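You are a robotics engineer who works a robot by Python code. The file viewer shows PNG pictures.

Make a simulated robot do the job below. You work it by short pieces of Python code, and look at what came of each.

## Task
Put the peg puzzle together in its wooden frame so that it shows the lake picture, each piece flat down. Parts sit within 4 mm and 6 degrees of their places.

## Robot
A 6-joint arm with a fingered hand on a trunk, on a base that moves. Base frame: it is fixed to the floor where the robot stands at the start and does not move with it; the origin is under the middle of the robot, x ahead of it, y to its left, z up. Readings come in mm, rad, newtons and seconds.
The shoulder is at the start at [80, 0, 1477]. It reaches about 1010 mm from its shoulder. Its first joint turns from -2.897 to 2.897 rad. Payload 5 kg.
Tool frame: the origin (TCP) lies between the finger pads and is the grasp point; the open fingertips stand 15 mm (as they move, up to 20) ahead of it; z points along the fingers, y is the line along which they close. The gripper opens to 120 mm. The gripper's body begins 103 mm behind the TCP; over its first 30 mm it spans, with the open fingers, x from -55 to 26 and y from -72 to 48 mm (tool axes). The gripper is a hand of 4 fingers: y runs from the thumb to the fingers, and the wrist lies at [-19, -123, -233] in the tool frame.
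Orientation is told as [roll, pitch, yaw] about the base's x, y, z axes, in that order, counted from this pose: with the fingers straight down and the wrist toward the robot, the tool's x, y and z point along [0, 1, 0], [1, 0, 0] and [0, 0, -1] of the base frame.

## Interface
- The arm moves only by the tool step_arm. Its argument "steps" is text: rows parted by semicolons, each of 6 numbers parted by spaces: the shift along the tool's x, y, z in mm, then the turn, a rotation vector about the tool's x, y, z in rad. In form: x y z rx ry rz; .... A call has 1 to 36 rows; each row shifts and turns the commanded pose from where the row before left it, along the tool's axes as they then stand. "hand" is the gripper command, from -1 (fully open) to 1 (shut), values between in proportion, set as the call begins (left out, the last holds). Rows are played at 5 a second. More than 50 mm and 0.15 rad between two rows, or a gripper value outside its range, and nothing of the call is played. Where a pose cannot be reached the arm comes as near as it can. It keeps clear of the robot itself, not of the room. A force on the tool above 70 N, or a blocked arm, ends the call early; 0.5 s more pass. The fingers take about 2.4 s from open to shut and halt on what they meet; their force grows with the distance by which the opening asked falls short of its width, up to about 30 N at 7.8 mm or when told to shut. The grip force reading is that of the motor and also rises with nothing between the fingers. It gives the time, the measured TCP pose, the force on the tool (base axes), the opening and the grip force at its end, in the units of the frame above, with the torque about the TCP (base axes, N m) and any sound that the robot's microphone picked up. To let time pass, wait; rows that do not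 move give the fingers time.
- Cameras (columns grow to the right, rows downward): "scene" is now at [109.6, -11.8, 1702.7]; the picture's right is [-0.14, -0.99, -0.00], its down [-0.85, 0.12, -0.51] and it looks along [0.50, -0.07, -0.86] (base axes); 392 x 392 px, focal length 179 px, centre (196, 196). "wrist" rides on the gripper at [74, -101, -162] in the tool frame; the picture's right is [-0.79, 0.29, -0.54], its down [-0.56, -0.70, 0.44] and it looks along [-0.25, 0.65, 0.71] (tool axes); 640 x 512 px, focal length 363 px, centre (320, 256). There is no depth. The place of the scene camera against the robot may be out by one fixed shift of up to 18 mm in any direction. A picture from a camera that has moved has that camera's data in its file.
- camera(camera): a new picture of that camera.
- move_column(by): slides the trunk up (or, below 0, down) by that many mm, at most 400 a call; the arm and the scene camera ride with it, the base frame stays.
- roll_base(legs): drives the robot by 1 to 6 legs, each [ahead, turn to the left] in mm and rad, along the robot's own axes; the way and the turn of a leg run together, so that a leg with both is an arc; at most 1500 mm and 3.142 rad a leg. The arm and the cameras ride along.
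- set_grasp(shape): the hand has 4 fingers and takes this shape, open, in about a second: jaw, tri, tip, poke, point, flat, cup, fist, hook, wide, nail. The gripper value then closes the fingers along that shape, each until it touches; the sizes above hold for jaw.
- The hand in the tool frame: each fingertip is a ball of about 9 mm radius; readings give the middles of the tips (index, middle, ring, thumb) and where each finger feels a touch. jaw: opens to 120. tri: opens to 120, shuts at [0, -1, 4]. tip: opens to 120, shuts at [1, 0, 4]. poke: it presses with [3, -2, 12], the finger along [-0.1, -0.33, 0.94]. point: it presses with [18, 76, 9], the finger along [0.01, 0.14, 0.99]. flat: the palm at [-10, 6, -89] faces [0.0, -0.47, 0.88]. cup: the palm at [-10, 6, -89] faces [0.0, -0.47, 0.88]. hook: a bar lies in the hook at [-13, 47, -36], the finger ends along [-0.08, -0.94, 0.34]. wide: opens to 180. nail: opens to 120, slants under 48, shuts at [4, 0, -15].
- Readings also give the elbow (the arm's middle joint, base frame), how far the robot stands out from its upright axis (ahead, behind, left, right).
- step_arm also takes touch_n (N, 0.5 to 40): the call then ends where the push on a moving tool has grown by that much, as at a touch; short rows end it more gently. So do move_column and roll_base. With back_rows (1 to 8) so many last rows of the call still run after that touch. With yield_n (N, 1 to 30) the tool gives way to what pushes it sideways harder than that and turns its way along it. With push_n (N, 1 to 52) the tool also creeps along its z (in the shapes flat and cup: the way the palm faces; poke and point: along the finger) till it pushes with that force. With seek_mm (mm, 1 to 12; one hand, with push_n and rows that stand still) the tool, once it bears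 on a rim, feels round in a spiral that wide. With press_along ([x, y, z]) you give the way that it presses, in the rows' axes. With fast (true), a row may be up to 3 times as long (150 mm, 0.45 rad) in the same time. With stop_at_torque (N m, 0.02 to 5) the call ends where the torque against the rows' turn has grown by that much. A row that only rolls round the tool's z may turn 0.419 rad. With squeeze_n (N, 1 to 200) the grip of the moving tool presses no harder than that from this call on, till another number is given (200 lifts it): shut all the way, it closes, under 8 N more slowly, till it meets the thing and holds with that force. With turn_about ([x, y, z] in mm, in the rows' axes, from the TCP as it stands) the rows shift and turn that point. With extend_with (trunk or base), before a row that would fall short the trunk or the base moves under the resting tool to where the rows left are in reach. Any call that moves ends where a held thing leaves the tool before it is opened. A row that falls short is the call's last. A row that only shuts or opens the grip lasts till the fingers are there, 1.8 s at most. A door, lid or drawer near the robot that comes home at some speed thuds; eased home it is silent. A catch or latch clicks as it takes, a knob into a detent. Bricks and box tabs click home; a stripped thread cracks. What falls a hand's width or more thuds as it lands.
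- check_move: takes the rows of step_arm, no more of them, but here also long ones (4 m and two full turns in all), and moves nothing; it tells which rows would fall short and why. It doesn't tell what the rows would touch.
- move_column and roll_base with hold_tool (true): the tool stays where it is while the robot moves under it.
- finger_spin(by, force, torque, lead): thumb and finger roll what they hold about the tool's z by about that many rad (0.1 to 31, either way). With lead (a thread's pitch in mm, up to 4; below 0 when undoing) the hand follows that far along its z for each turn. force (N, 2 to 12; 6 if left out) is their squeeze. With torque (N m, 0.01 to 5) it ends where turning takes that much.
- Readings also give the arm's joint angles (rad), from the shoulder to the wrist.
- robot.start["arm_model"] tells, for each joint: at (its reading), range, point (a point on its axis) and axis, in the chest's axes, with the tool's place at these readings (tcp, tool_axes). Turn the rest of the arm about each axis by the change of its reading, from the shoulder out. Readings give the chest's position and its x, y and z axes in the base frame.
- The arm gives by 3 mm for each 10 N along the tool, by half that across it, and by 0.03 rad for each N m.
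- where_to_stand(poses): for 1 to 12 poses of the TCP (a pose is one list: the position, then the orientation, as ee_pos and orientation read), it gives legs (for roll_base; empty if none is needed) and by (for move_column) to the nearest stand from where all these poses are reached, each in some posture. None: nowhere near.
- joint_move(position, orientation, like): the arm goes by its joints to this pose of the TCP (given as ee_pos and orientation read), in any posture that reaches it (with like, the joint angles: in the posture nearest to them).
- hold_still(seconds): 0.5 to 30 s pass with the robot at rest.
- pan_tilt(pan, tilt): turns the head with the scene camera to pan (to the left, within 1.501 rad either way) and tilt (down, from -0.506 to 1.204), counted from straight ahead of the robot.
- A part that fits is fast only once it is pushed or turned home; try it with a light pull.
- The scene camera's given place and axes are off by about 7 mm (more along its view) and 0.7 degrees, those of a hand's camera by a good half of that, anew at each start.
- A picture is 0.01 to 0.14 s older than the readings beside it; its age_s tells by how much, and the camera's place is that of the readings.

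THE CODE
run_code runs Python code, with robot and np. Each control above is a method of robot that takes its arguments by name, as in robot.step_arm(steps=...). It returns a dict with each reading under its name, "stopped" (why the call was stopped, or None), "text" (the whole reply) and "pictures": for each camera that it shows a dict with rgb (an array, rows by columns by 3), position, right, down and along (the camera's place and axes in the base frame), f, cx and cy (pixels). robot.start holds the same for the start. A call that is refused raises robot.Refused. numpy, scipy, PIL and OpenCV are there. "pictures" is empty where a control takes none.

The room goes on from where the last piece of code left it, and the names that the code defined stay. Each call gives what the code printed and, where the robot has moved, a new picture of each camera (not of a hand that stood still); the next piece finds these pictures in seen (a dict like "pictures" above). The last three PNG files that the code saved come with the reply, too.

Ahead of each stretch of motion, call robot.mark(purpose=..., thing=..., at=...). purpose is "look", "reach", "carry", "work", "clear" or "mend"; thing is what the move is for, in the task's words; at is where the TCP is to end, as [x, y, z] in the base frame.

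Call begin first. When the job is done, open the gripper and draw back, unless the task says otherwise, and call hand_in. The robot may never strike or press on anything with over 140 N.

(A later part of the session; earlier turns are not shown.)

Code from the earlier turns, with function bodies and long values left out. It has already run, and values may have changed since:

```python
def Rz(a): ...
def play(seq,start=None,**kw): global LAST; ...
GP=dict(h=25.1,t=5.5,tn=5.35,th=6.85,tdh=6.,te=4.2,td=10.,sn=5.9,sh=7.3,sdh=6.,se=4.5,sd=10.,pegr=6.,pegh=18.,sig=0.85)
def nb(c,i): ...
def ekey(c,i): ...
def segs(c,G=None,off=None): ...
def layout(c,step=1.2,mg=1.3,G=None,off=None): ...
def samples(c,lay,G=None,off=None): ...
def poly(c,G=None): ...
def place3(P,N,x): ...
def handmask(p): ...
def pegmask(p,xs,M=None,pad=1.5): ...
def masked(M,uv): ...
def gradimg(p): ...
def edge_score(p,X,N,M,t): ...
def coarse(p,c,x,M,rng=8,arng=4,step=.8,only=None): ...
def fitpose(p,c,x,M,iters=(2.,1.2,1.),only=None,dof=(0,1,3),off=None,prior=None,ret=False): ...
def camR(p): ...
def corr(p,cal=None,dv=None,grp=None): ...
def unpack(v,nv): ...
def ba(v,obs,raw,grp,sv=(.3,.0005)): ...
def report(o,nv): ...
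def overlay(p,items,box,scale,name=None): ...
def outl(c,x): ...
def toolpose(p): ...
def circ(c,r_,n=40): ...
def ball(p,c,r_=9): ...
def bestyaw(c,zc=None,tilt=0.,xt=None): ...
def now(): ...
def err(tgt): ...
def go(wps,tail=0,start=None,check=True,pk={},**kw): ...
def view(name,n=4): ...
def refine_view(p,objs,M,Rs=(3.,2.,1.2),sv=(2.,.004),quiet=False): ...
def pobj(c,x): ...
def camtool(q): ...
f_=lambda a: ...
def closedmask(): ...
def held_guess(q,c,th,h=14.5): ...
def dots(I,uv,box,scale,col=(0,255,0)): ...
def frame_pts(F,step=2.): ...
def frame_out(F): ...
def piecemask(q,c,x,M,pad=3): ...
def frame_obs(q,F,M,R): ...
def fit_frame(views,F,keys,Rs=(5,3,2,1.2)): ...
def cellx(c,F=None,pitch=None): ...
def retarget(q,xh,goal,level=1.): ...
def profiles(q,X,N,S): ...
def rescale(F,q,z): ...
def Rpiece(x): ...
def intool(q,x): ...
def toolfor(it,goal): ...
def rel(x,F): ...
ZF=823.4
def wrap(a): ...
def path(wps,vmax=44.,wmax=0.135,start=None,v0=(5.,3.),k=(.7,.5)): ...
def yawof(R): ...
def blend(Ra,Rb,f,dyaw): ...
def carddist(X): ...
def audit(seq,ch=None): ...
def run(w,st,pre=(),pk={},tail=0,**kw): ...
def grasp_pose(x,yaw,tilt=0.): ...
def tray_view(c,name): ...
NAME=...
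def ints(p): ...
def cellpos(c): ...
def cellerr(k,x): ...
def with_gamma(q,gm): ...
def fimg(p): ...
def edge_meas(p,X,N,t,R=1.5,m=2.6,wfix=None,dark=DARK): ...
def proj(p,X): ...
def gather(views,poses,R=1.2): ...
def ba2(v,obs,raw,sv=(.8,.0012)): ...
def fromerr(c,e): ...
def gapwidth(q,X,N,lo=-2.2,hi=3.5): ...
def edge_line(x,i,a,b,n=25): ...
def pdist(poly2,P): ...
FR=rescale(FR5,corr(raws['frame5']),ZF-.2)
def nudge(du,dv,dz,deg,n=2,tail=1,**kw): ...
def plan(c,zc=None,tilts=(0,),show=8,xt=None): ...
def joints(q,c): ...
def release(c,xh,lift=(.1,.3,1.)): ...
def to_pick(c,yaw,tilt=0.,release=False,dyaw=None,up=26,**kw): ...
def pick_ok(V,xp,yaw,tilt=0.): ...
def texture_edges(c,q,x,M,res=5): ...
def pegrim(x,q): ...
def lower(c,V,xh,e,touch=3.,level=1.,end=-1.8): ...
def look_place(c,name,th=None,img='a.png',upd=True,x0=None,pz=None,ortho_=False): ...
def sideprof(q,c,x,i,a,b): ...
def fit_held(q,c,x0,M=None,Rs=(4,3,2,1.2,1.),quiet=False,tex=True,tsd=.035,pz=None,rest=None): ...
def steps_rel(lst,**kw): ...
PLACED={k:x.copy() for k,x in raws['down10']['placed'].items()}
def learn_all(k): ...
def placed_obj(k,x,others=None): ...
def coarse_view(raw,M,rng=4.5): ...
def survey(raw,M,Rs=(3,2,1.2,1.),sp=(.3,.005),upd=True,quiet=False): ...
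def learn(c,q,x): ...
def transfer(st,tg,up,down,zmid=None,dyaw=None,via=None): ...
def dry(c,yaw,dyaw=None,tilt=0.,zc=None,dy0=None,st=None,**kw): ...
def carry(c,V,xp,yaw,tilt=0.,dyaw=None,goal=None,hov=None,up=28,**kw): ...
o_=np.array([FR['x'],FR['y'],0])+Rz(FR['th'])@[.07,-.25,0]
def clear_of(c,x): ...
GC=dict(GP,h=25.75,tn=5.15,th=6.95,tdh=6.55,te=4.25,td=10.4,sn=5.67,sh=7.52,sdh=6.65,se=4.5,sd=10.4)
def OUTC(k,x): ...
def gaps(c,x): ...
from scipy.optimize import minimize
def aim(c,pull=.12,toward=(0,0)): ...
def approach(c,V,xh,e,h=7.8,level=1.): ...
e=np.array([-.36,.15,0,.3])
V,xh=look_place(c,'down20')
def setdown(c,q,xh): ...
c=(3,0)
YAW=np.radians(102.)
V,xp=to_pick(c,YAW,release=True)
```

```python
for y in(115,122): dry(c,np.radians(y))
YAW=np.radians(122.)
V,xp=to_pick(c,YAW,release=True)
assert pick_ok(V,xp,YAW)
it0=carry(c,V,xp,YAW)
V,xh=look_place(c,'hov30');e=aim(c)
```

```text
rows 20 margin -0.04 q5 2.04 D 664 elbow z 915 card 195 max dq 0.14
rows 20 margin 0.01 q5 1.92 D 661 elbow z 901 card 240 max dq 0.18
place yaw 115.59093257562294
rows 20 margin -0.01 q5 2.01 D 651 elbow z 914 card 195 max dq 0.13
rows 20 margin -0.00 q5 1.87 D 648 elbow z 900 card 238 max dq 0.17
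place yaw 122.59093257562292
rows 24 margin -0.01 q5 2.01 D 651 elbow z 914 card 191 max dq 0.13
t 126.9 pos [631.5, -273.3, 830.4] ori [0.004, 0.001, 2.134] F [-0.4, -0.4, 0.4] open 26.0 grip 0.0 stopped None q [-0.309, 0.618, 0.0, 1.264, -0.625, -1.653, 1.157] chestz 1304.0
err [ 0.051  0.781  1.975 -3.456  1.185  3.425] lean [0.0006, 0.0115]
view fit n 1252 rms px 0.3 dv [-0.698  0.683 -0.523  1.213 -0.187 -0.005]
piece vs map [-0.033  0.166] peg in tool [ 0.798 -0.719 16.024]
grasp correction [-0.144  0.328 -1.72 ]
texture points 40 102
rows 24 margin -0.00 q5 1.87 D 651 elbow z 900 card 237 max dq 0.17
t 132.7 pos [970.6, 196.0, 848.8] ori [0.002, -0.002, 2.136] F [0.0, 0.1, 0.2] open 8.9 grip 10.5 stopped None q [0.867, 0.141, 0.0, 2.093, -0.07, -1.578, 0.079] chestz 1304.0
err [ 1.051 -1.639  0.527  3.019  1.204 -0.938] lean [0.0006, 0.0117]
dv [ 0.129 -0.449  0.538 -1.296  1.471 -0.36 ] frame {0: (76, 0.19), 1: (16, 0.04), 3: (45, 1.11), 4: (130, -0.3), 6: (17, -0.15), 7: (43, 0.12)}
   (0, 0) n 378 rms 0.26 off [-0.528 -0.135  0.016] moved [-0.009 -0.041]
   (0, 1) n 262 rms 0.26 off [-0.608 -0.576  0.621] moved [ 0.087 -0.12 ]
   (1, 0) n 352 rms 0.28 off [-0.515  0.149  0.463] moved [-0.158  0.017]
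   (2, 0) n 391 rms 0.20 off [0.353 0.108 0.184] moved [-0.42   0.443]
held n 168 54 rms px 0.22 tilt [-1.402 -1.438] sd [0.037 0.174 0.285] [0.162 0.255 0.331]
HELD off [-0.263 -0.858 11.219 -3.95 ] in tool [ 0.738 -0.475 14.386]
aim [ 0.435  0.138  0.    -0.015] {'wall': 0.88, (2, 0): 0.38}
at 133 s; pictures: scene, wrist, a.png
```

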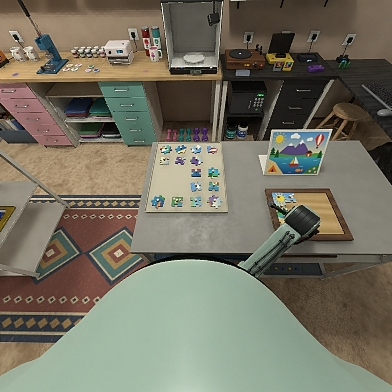

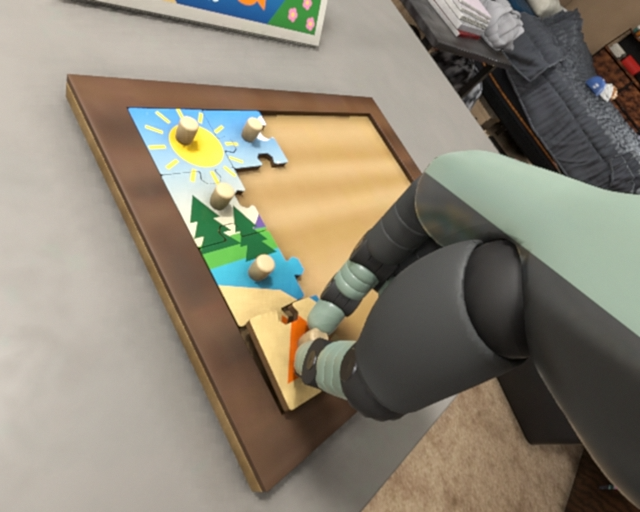

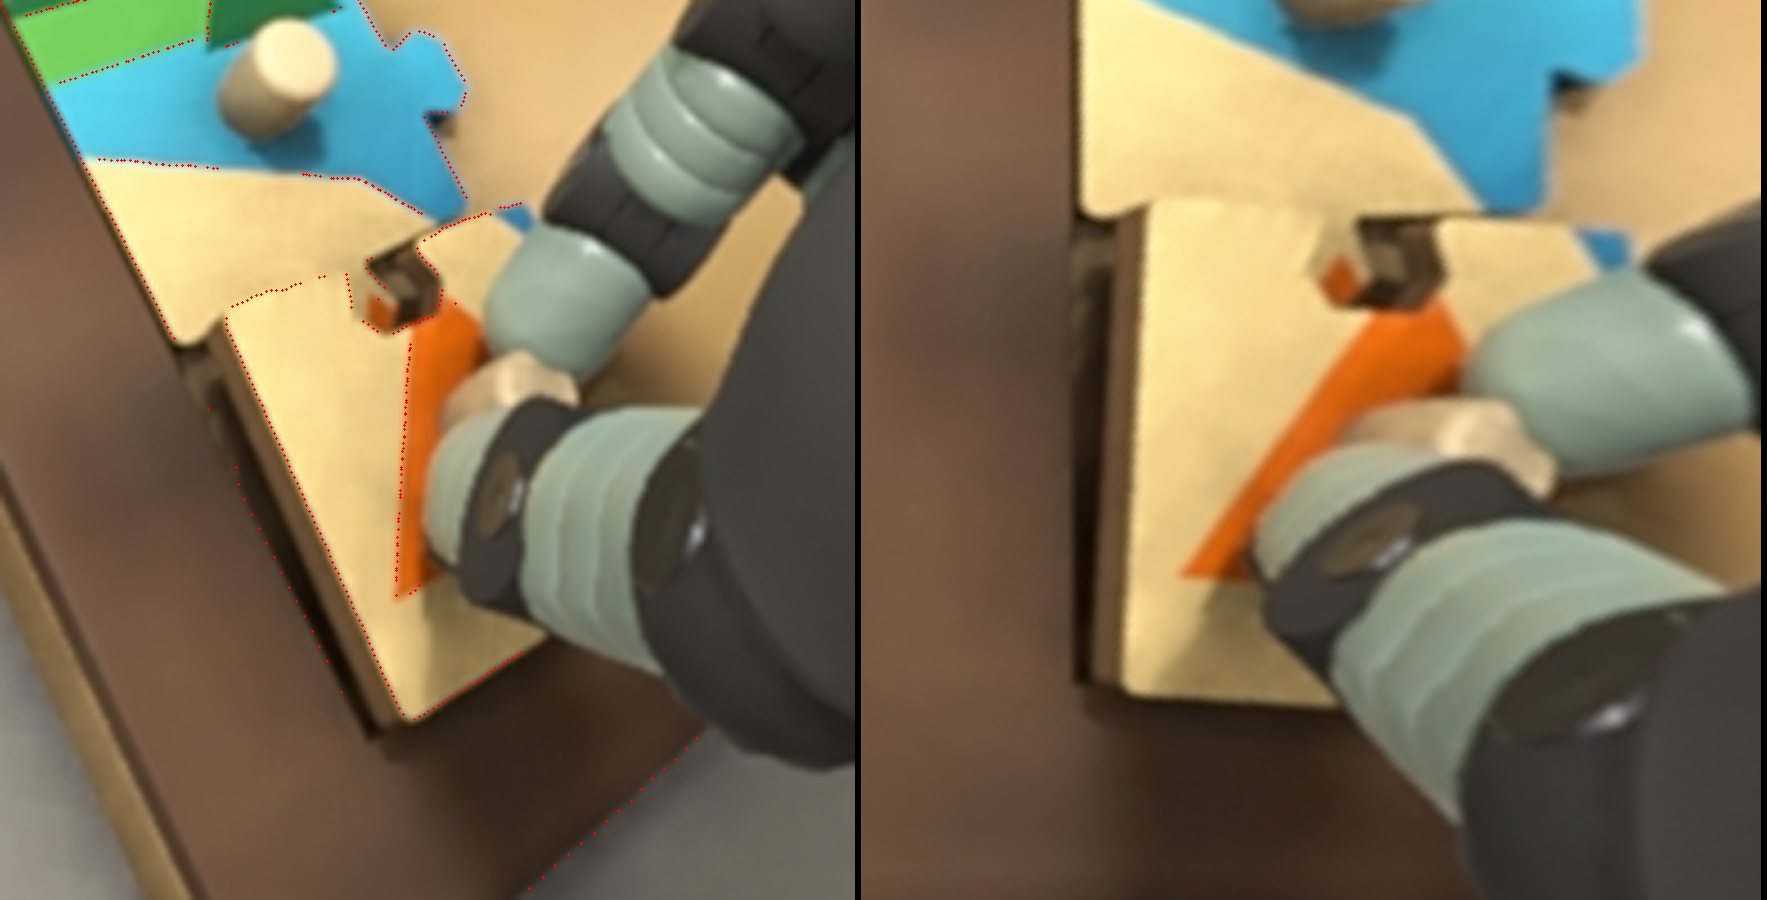

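```python
TWIST=np.radians(1.5)
approach(c,V,xh,[.35,.05,0,0])
V,xh=look_place(c,'low30');e=aim(c)
```

```text
t 134.3 pos [968.0, 194.6, 846.0] ori [0.007, -0.035, 2.206] F [-0.2, 0.1, 0.1] open 8.9 grip 10.2 stopped None q [0.89, 0.119, 0.0, 2.096, -0.01, -1.524, 0.01] chestz 1304.0
dv [-0.264 -0.233  0.481 -2.91   1.286 -2.351] frame {0: (76, 0.18), 3: (35, 1.25), 4: (130, -0.33), 6: (18, -0.34), 7: (34, -0.03)}
   (0, 0) n 374 rms 0.28 off [-0.5   -0.094  0.116] moved [-0.04  0.03]
   (0, 1) n 256 rms 0.28 off [-0.551 -0.567  0.479] moved [-0.007  0.058]
   (1, 0) n 349 rms 0.26 off [-0.466  0.199  0.472] moved [-0.049  0.051]
   (2, 0) n 368 rms 0.17 off [0.403 0.24  0.228] moved [-0.13   0.055]
held n 172 54 rms px 0.23 tilt [-0.039  0.199] sd [0.033 0.16  0.251] [0.171 0.256 0.336]
HELD off [0.245 0.619 7.495 0.128] in tool [ 0.662 -0.379 14.625]
aim [0.521 0.27  0.    0.017] {'wall': 1.01, (2, 0): 0.38}
at 134 s; pictures: scene, wrist, a.png
```

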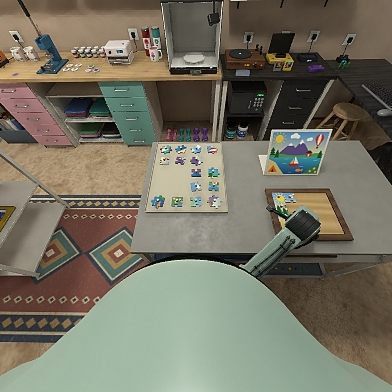

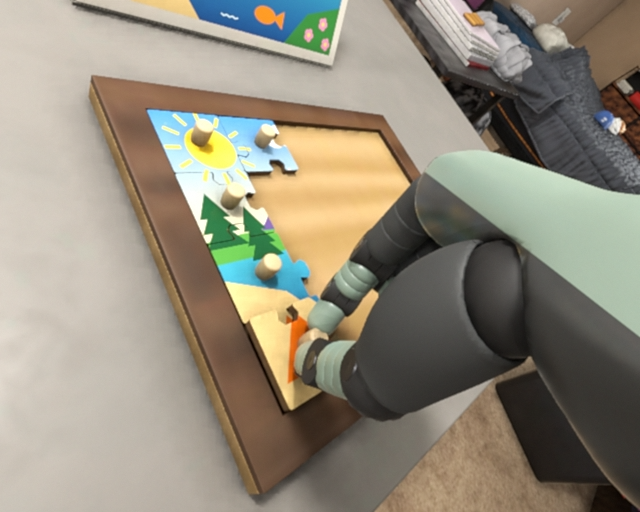

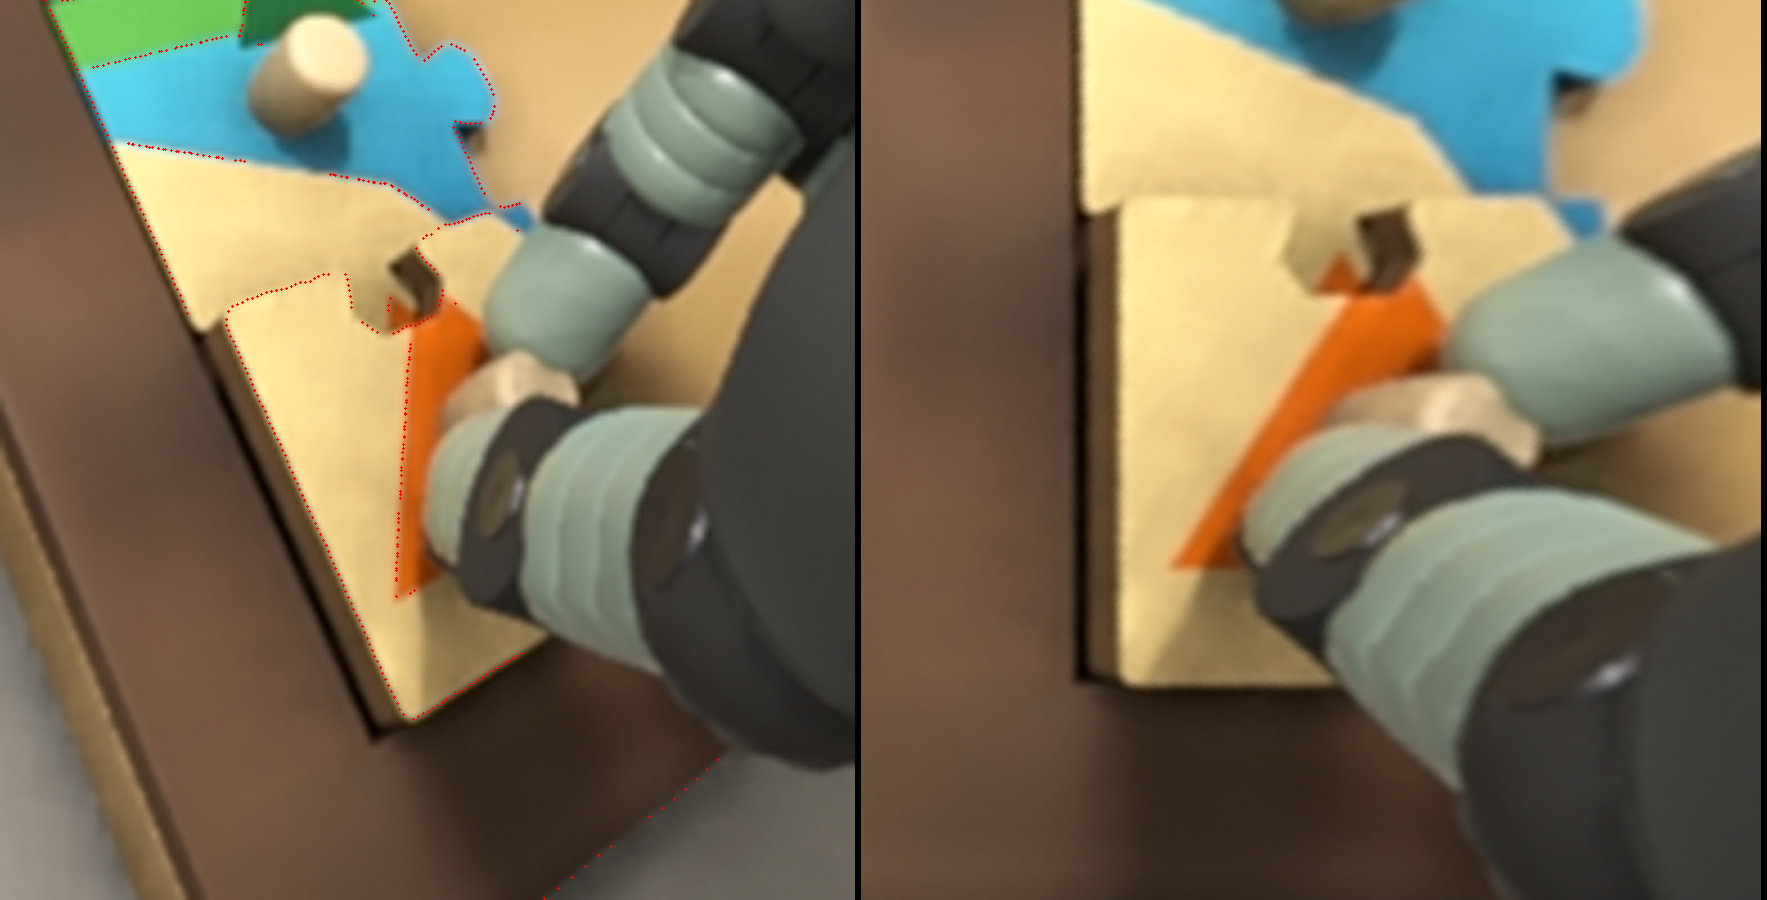

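```python
lower(c,V,xh,[.45,.22,0,0],level=0)
V,xh=look_place(c,'down30')
```

```text
t 136.3 pos [969.4, 195.8, 837.2] ori [0.007, -0.038, 2.206] F [-0.5, -0.3, 2.4] open 9.0 grip 10.2 stopped None q [0.894, 0.106, 0.0, 2.082, -0.007, -1.497, 0.009] chestz 1304.0
of 8 rows
dv [-1.017 -1.087  0.769 -2.777  0.585 -3.02 ] frame {0: (76, 0.08), 3: (35, 1.16), 4: (130, -0.27), 5: (1, -0.04), 6: (10, -0.3), 7: (34, 0.11)}
   (0, 0) n 361 rms 0.25 off [-0.441 -0.071  0.082] moved [-0.021  0.06 ]
   (0, 1) n 250 rms 0.28 off [-0.495 -0.548  0.357] moved [-0.017  0.057]
   (1, 0) n 348 rms 0.26 off [-0.441  0.24   0.463] moved [-0.04   0.026]
   (2, 0) n 364 rms 0.17 off [0.395 0.259 0.21 ] moved [-0.019 -0.007]
held n 102 53 rms px 0.18 tilt [-0.131 -1.491] sd [0.07  0.43  0.711] [0.309 0.336 0.548]
HELD off [ 0.341 -0.292 -0.18  -0.698] in tool [ 0.652 -0.609 14.031]
at 136 s; pictures: scene, wrist, a.png
```

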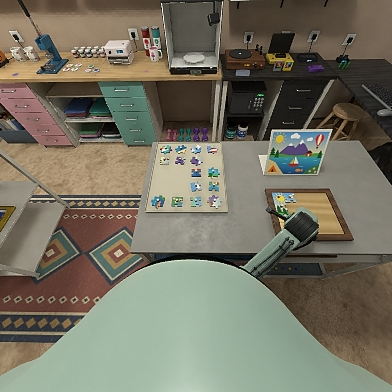

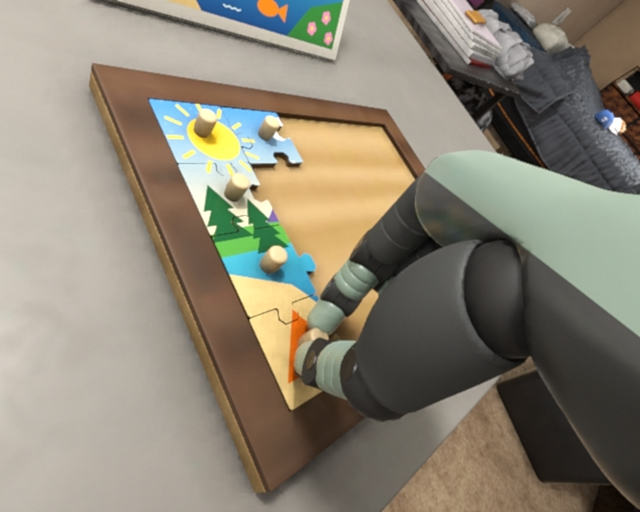

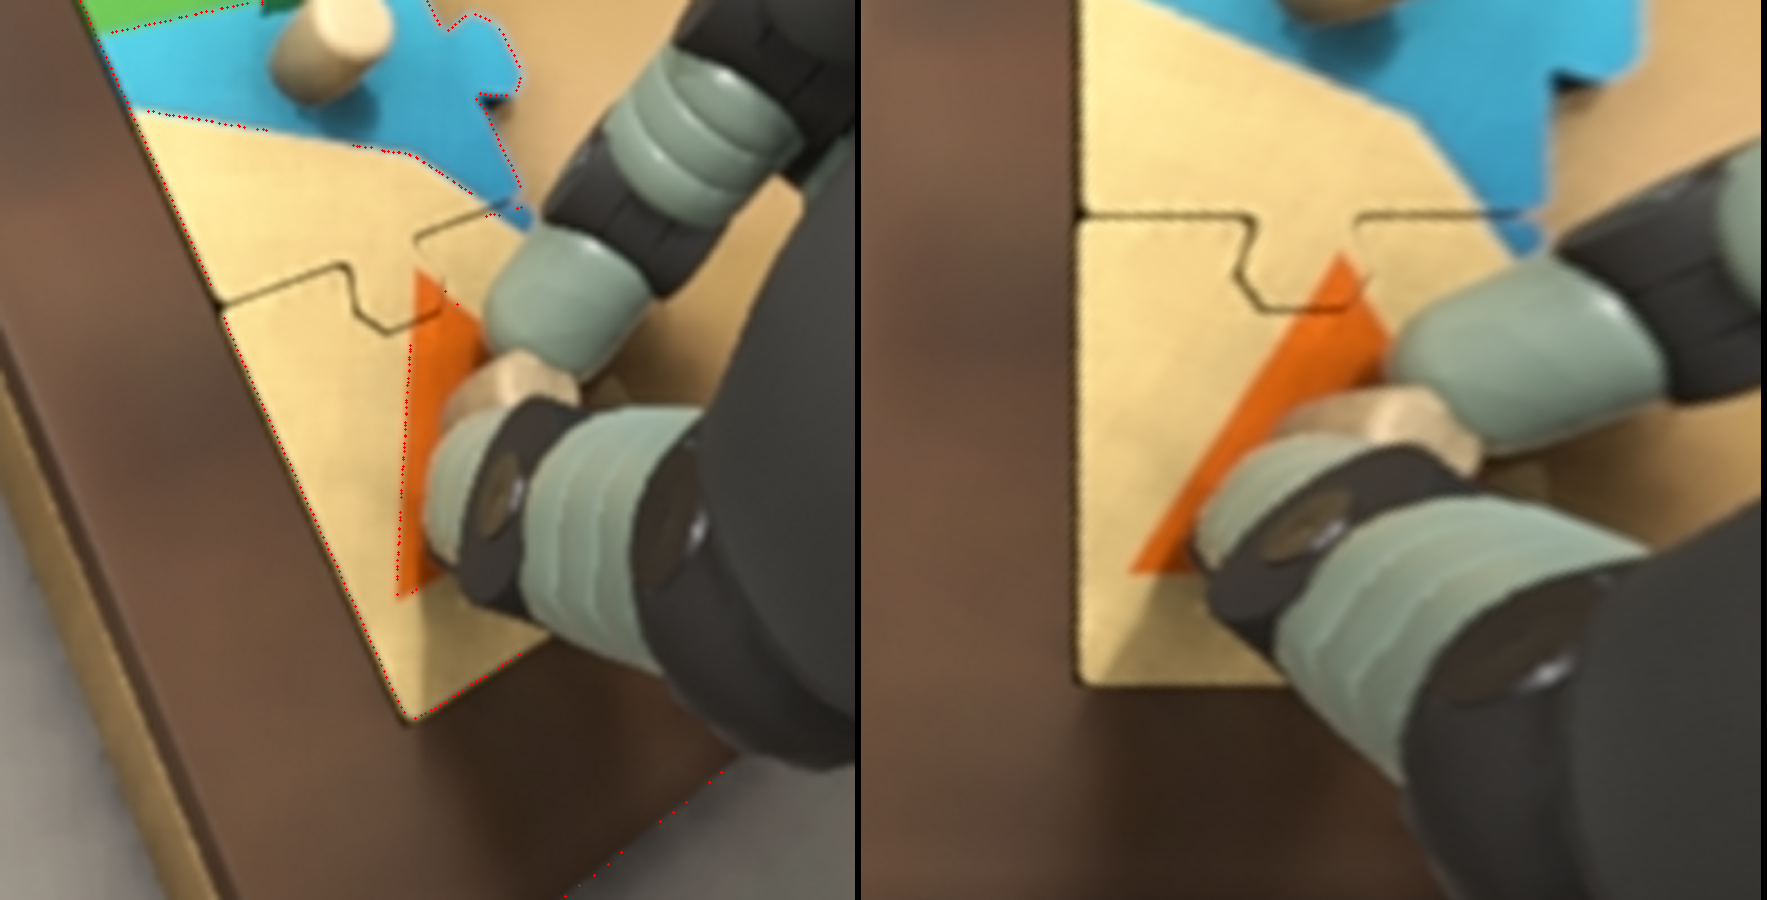

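```python
setdown(c,V,xh);PLACED[c]=fromerr(c,[.2,-.1,0,-.2])
c=(1,1);YAW=np.radians(120.)
dry(c,YAW)
V,xp=to_pick(c,YAW,release=True)
assert pick_ok(V,xp,YAW)
it0=carry(c,V,xp,YAW)
V,xh=look_place(c,'hov11');e=aim(c)
```

```text
set (3, 0) [ 0.341 -0.292 -0.18  -0.698]
rows 20 margin 0.03 q5 1.74 D 717 elbow z 903 card 179 max dq 0.21
rows 21 margin 0.14 q5 1.86 D 714 elbow z 933 card 107 max dq 0.22
place yaw -144.98748413574646
rows 24 margin 0.02 q5 1.74 D 717 elbow z 902 card 179 max dq 0.21
t 143.2 pos [542.7, -179.5, 827.0] ori [-0.002, 0.002, 2.095] F [0.3, -0.2, 0.1] open 25.1 grip 0.1 stopped None q [-0.141, 0.866, 0.0, 0.787, -0.602, -1.398, 1.18] chestz 1304.0
err [-1.533 -0.122 -2.065 -0.166 -3.039  2.178] lean [0.0005, 0.0115]
view fit n 829 rms px 0.36 dv [ 0.655 -0.544 -0.078  0.568 -0.494 -0.643]
piece vs map [ 0.187 -0.012] peg in tool [-0.527 -2.441 12.886]
grasp correction [ 1.95  -0.445  1.42 ]
texture points 33 38
rows 25 margin 0.14 q5 1.86 D 716 elbow z 932 card 107 max dq 0.22
t 149.1 pos [868.9, 250.4, 847.4] ori [0.003, 0.0, -2.538] F [0.0, 0.9, -1.2] open 9.2 grip 9.8 stopped None q [0.981, 0.721, 0.0, 1.143, 0.663, -1.827, -1.431] chestz 1304.0
err [  1.975  -0.697  -1.83   -2.974  -0.646 -10.192] lean [0.0005, 0.0119]
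dv [-0.991  0.027  0.784  0.796 -1.377 -1.338] frame {0: (35, -0.09), 4: (52, -0.11), 5: (89, -0.26)}
   (0, 0) n 295 rms 0.26 off [-0.365 -0.007 -0.081] moved [-0.061  0.078]
   (1, 0) n 251 rms 0.21 off [-0.415  0.276  0.537] moved [-0.035  0.027]
   (2, 0) n 297 rms 0.25 off [0.395 0.274 0.183] moved [-0.015  0.001]
   (3, 0) n 277 rms 0.30 off [ 0.029 -0.357 -0.017] moved [ 0.25 -0.18]
held n 170 36 rms px 0.21 tilt [ 0.874 -1.467] sd [0.259 0.055 0.39 ] [0.148 0.349 0.344]
HELD off [-2.048 -3.413  8.11  -1.962] in tool [ 2.015 -1.677 13.988]
aim [-0.496 -0.264  0.    -0.448] {(0, 0): 0.81, (0, 1): -0.12, (1, 0): -0.1, (2, 0): 0.08}
at 149 s; pictures: scene, wrist, a.png
```

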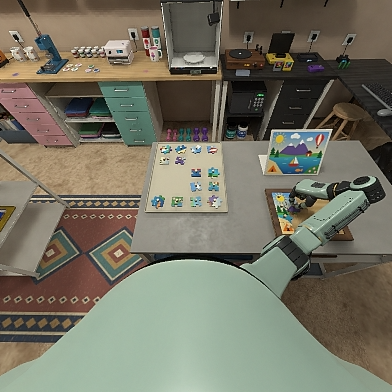

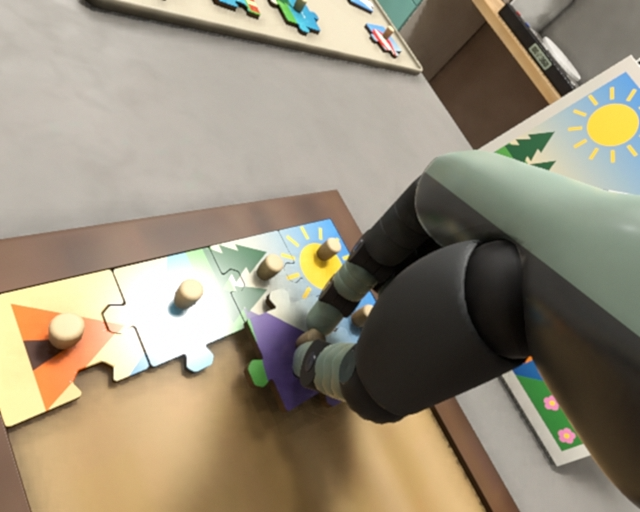

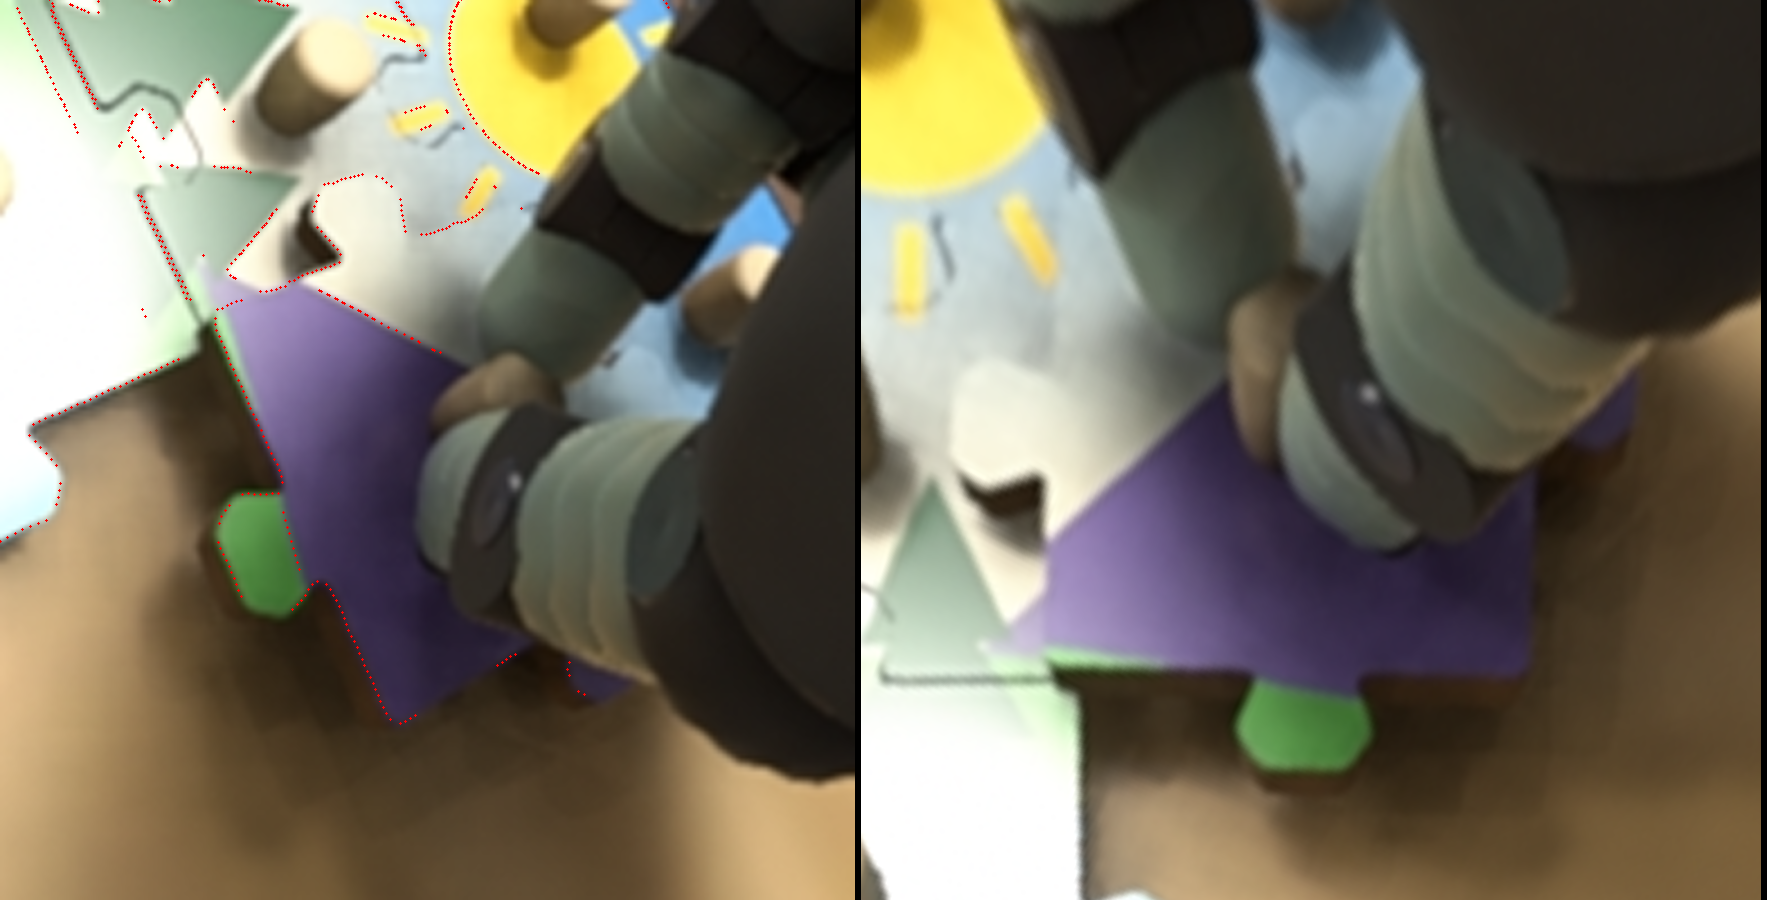

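```python
HOV=12.5
approach(c,V,xh,[-.25,-.35,0,0],h=7.8)
V,xh=look_place(c,'low11');print({k:round(float(g),2) for k,g in gaps(c,xh).items()})
```

```text
t 150.2 pos [864.9, 253.1, 847.3] ori [0.0, -0.035, -2.497] F [0.7, 0.5, -0.5] open 9.2 grip 9.7 stopped None q [0.988, 0.744, 0.0, 1.091, 0.696, -1.826, -1.482] chestz 1304.0
dv [-0.241  0.183  1.503 -3.065  1.602 -0.238] frame {0: (33, -0.15), 4: (49, 0.02), 5: (88, -0.26)}
   (0, 0) n 285 rms 0.28 off [-0.415  0.019 -0.068] moved [-0.028 -0.049]
   (1, 0) n 264 rms 0.20 off [-0.442  0.215  0.533] moved [ 0.06  -0.029]
   (2, 0) n 332 rms 0.27 off [0.428 0.226 0.171] moved [0.049 0.031]
   (3, 0) n 266 rms 0.23 off [ 0.026 -0.487 -0.026] moved [ 0.13  -0.008]
held n 172 36 rms px 0.19 tilt [-0.207  0.154] sd [0.254 0.064 0.362] [0.154 0.325 0.329]
HELD off [-0.443 -0.21   8.596  0.312] in tool [ 2.088 -1.726 13.897]
{'wall': 41.88, (0, 0): 0.92, (0, 1): 0.11, (1, 0): -0.39, (2, 0): -0.13}
at 150 s; pictures: scene, wrist, a.png
```

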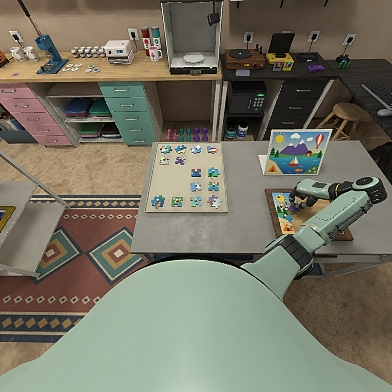

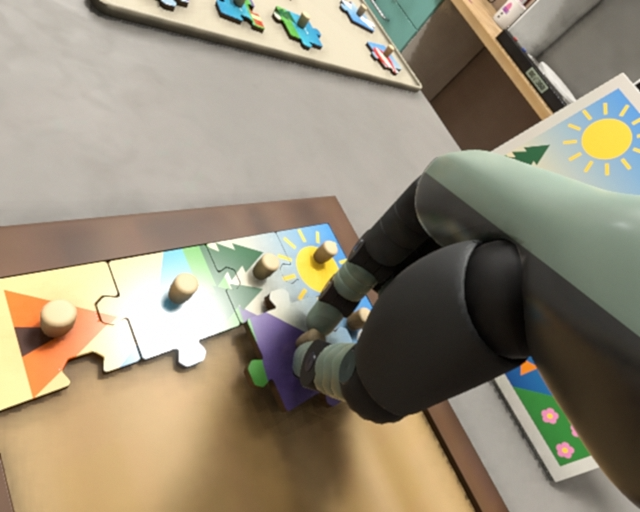

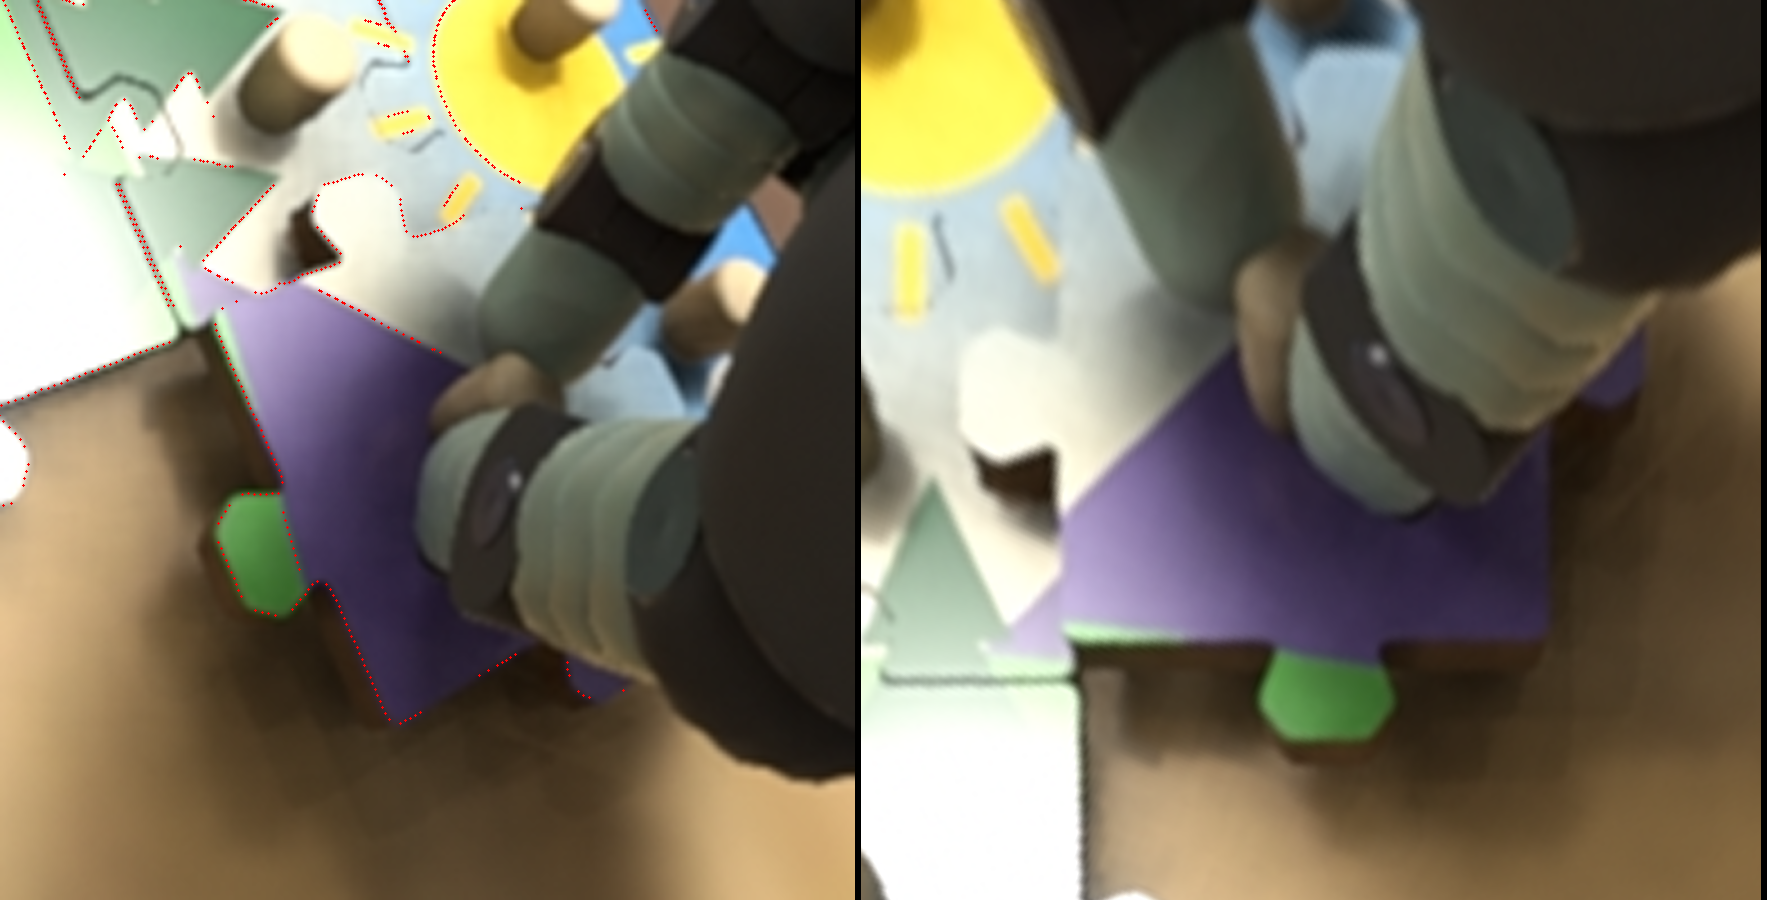

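```python
lower(c,V,xh,[-.35,-.3,0,-.2],level=0)
V,xh=look_place(c,'down11')
```

```text
t 152.6 pos [865.3, 252.1, 838.3] ori [0.002, -0.034, -2.505] F [-0.8, 1.0, -0.1] open 9.2 grip 10.1 stopped stopped in row 8: the force on the tool changed by as much as was asked; the commanded pose now lies on the row's line, as far along as the tool got q [0.988, 0.737, 0.0, 1.077, 0.695, -1.806, -1.489] chestz 1303.9
of 8 rows
dv [-0.096 -0.075  1.462  0.969  0.744 -0.377] frame {0: (33, -0.19), 4: (49, 0.02), 5: (88, -0.32)}
   (0, 0) n 292 rms 0.26 off [-0.31   0.055 -0.031] moved [-0.032  0.107]
   (1, 0) n 271 rms 0.21 off [-0.556 -0.115 -0.069] moved [ 0.326 -0.126]
   (2, 0) n 304 rms 0.27 off [ 0.193 -0.055  0.012] moved [ 0.272 -0.246]
   (3, 0) n 216 rms 0.30 off [ 0.159 -0.38   0.004] moved [-0.102  0.137]
held n 110 36 rms px 0.24 tilt [-0.738 -0.806] sd [0.393 0.134 0.573] [0.29  0.528 0.497]
HELD off [-1.245 -0.031 -0.609  0.224] in tool [ 2.332 -1.771 14.062]
at 153 s; pictures: scene, wrist, a.png
```

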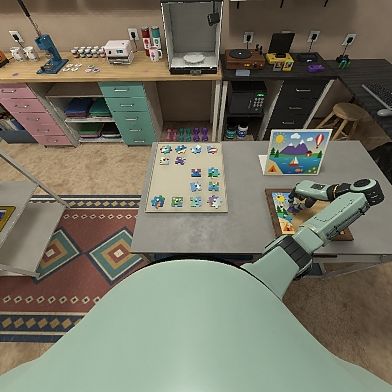

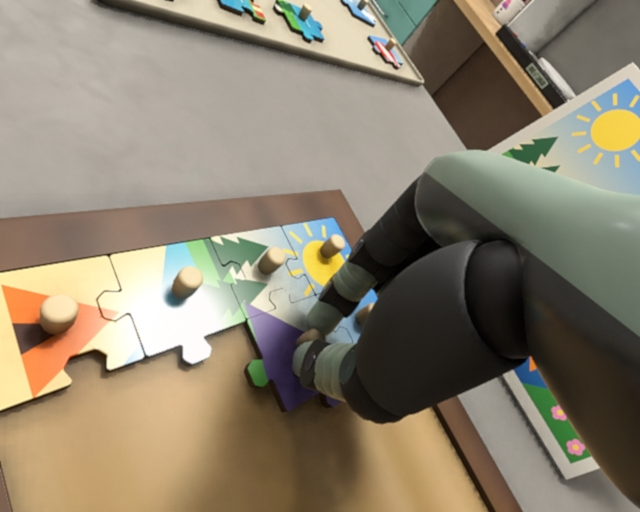

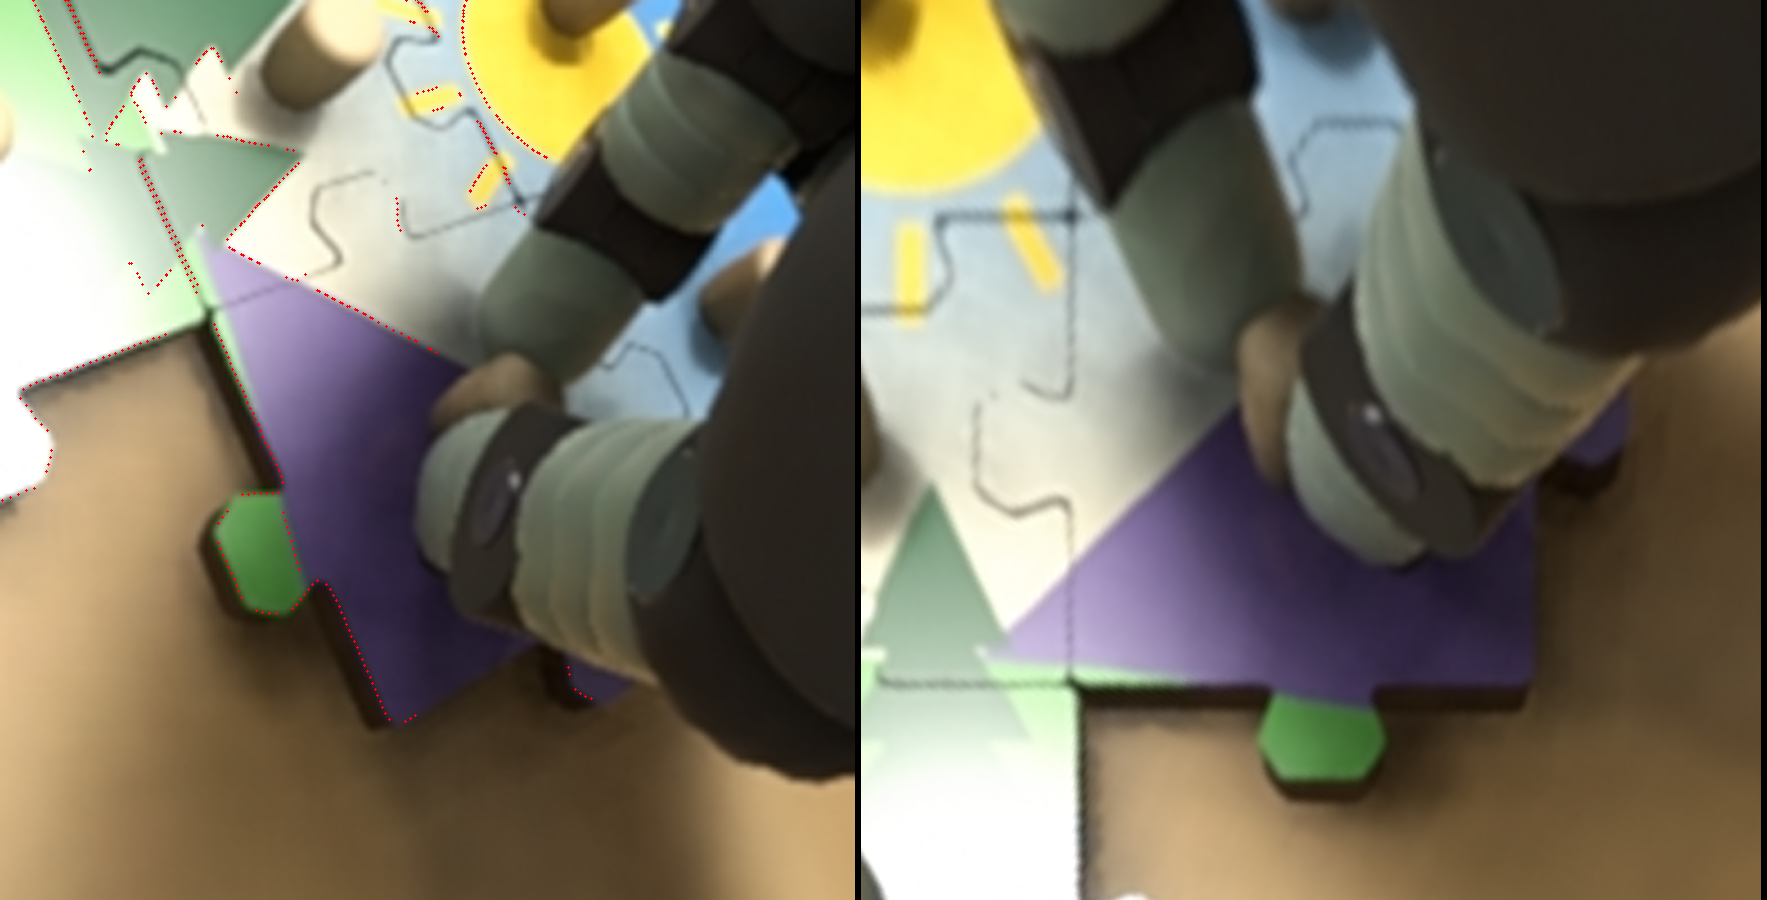

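```python
steps_rel([(.4,.1,-.2,0),(.75,.2,-.3,0)])
V,xh=look_place(c,'seat11',img=None)
setdown(c,V,xh);PLACED[c]=fromerr(c,[-.2,-.1,0,0])
c=(2,1);YAW=np.radians(228.)
dry(c,YAW)
V,xp=to_pick(c,YAW,release=True)
assert pick_ok(V,xp,YAW)
it0=carry(c,V,xp,YAW)
V,xh=look_place(c,'hov21');e=aim(c)
```

```text
t 153.4 pos [865.0, 252.1, 837.6] ori [0.002, -0.034, -2.505] F [0.6, -0.1, 2.0] open 9.2 grip 10.0 stopped None q [0.99, 0.74, 0.0, 1.07, 0.693, -1.803, -1.491] chestz 1304.0
dv [-0.867 -0.228  1.897  0.765  0.241 -0.635] frame {0: (34, -0.19), 4: (48, 0.06), 5: (88, -0.37)}
   (0, 0) n 297 rms 0.27 off [-0.313  0.065 -0.046] moved [-0.01  -0.003]
   (1, 0) n 289 rms 0.20 off [-0.516 -0.242 -0.082] moved [0.128 0.035]
   (2, 0) n 325 rms 0.31 off [ 0.164 -0.113 -0.007] moved [ 0.057 -0.031]
   (3, 0) n 240 rms 0.26 off [ 0.118 -0.458 -0.047] moved [ 0.076 -0.044]
held n 105 36 rms px 0.19 tilt [0.051 0.154] sd [0.374 0.116 0.484] [0.254 0.455 0.57 ]
HELD off [-0.447  0.347 -0.519 -0.509] in tool [ 2.158 -1.727 13.77 ]
set (1, 1) [-0.447  0.347 -0.519 -0.509]
rows 17 margin 0.02 q5 1.98 D 681 elbow z 913 card 133 max dq 0.16
rows 19 margin 0.10 q5 1.83 D 514 elbow z 910 card 183 max dq 0.09
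place yaw 130.22001817644
rows 21 margin 0.02 q5 1.98 D 683 elbow z 913 card 130 max dq 0.16
t 159.4 pos [813.3, -192.3, 826.5] ori [0.005, 0.003, -2.306] F [-1.4, -0.6, -0.4] open 26.2 grip 0.1 stopped None q [0.236, 0.204, 0.0, 1.925, 0.569, -1.77, -0.885] chestz 1304.4
err [ 0.405 -0.472 -3.62  -1.379 -5.494 -4.396] lean [0.0006, 0.0115]
view fit n 707 rms px 0.29 dv [ 0.416 -0.664 -0.984  2.953  0.035 -0.831]
piece vs map [-0.123  0.13 ] peg in tool [-0.507 -1.643 12.094]
grasp correction [-0.628  1.305  2.204]
texture points 15 43
rows 23 margin 0.10 q5 1.83 D 513 elbow z 910 card 182 max dq 0.09
t 164.6 pos [917.2, 252.5, 851.6] ori [-0.004, -0.005, 2.266] F [0.0, -0.2, -0.5] open 9.5 grip 10.4 stopped None q [0.885, 0.312, 0.0, 1.855, 0.016, -1.508, -0.04] chestz 1304.4
err [-1.251  0.318  3.035  7.629  2.167 -2.   ] lean [0.0005, 0.0116]
dv [-0.34   0.199  1.465 -1.908 -0.082 -0.719] frame {0: (76, -0.01), 2: (77, 0.24), 3: (13, 1.0), 4: (130, 0.0), 5: (26, -0.29), 6: (74, -0.4), 7: (19, -0.09)}
   (0, 0) n 380 rms 0.25 off [-0.459 -0.095  0.081] moved [ 0.154 -0.152]
   (0, 1) n 243 rms 0.28 off [0.158 0.057 0.076] moved [-0.581  0.675]
   (1, 0) n 319 rms 0.23 off [-0.459 -0.145  0.4  ] moved [-0.094  0.061]
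   (2, 0) n 409 rms 0.23 off [-0.002 -0.367  0.015] moved [ 0.248 -0.175]
   (3, 0) n 177 rms 0.25 off [ 0.054 -0.769  0.028] moved [ 0.308 -0.076]
   (1, 1) n 200 rms 0.20 off [ 0.315 -0.127 -0.45 ] moved [0.046 0.514]
held n 182 43 rms px 0.23 tilt [-0.643 -0.638] sd [0.041 0.168 0.27 ] [0.127 0.341 0.287]
HELD off [ 1.168  2.824 13.431  1.544] in tool [ 1.939  0.117 14.283]
aim [ 0.159 -0.277  0.     0.198] {(1, 0): 1.25, (2, 0): 0.32, (3, 0): 1.15, (1, 1): 0.32}
at 165 s; pictures: scene, wrist, a.png
```

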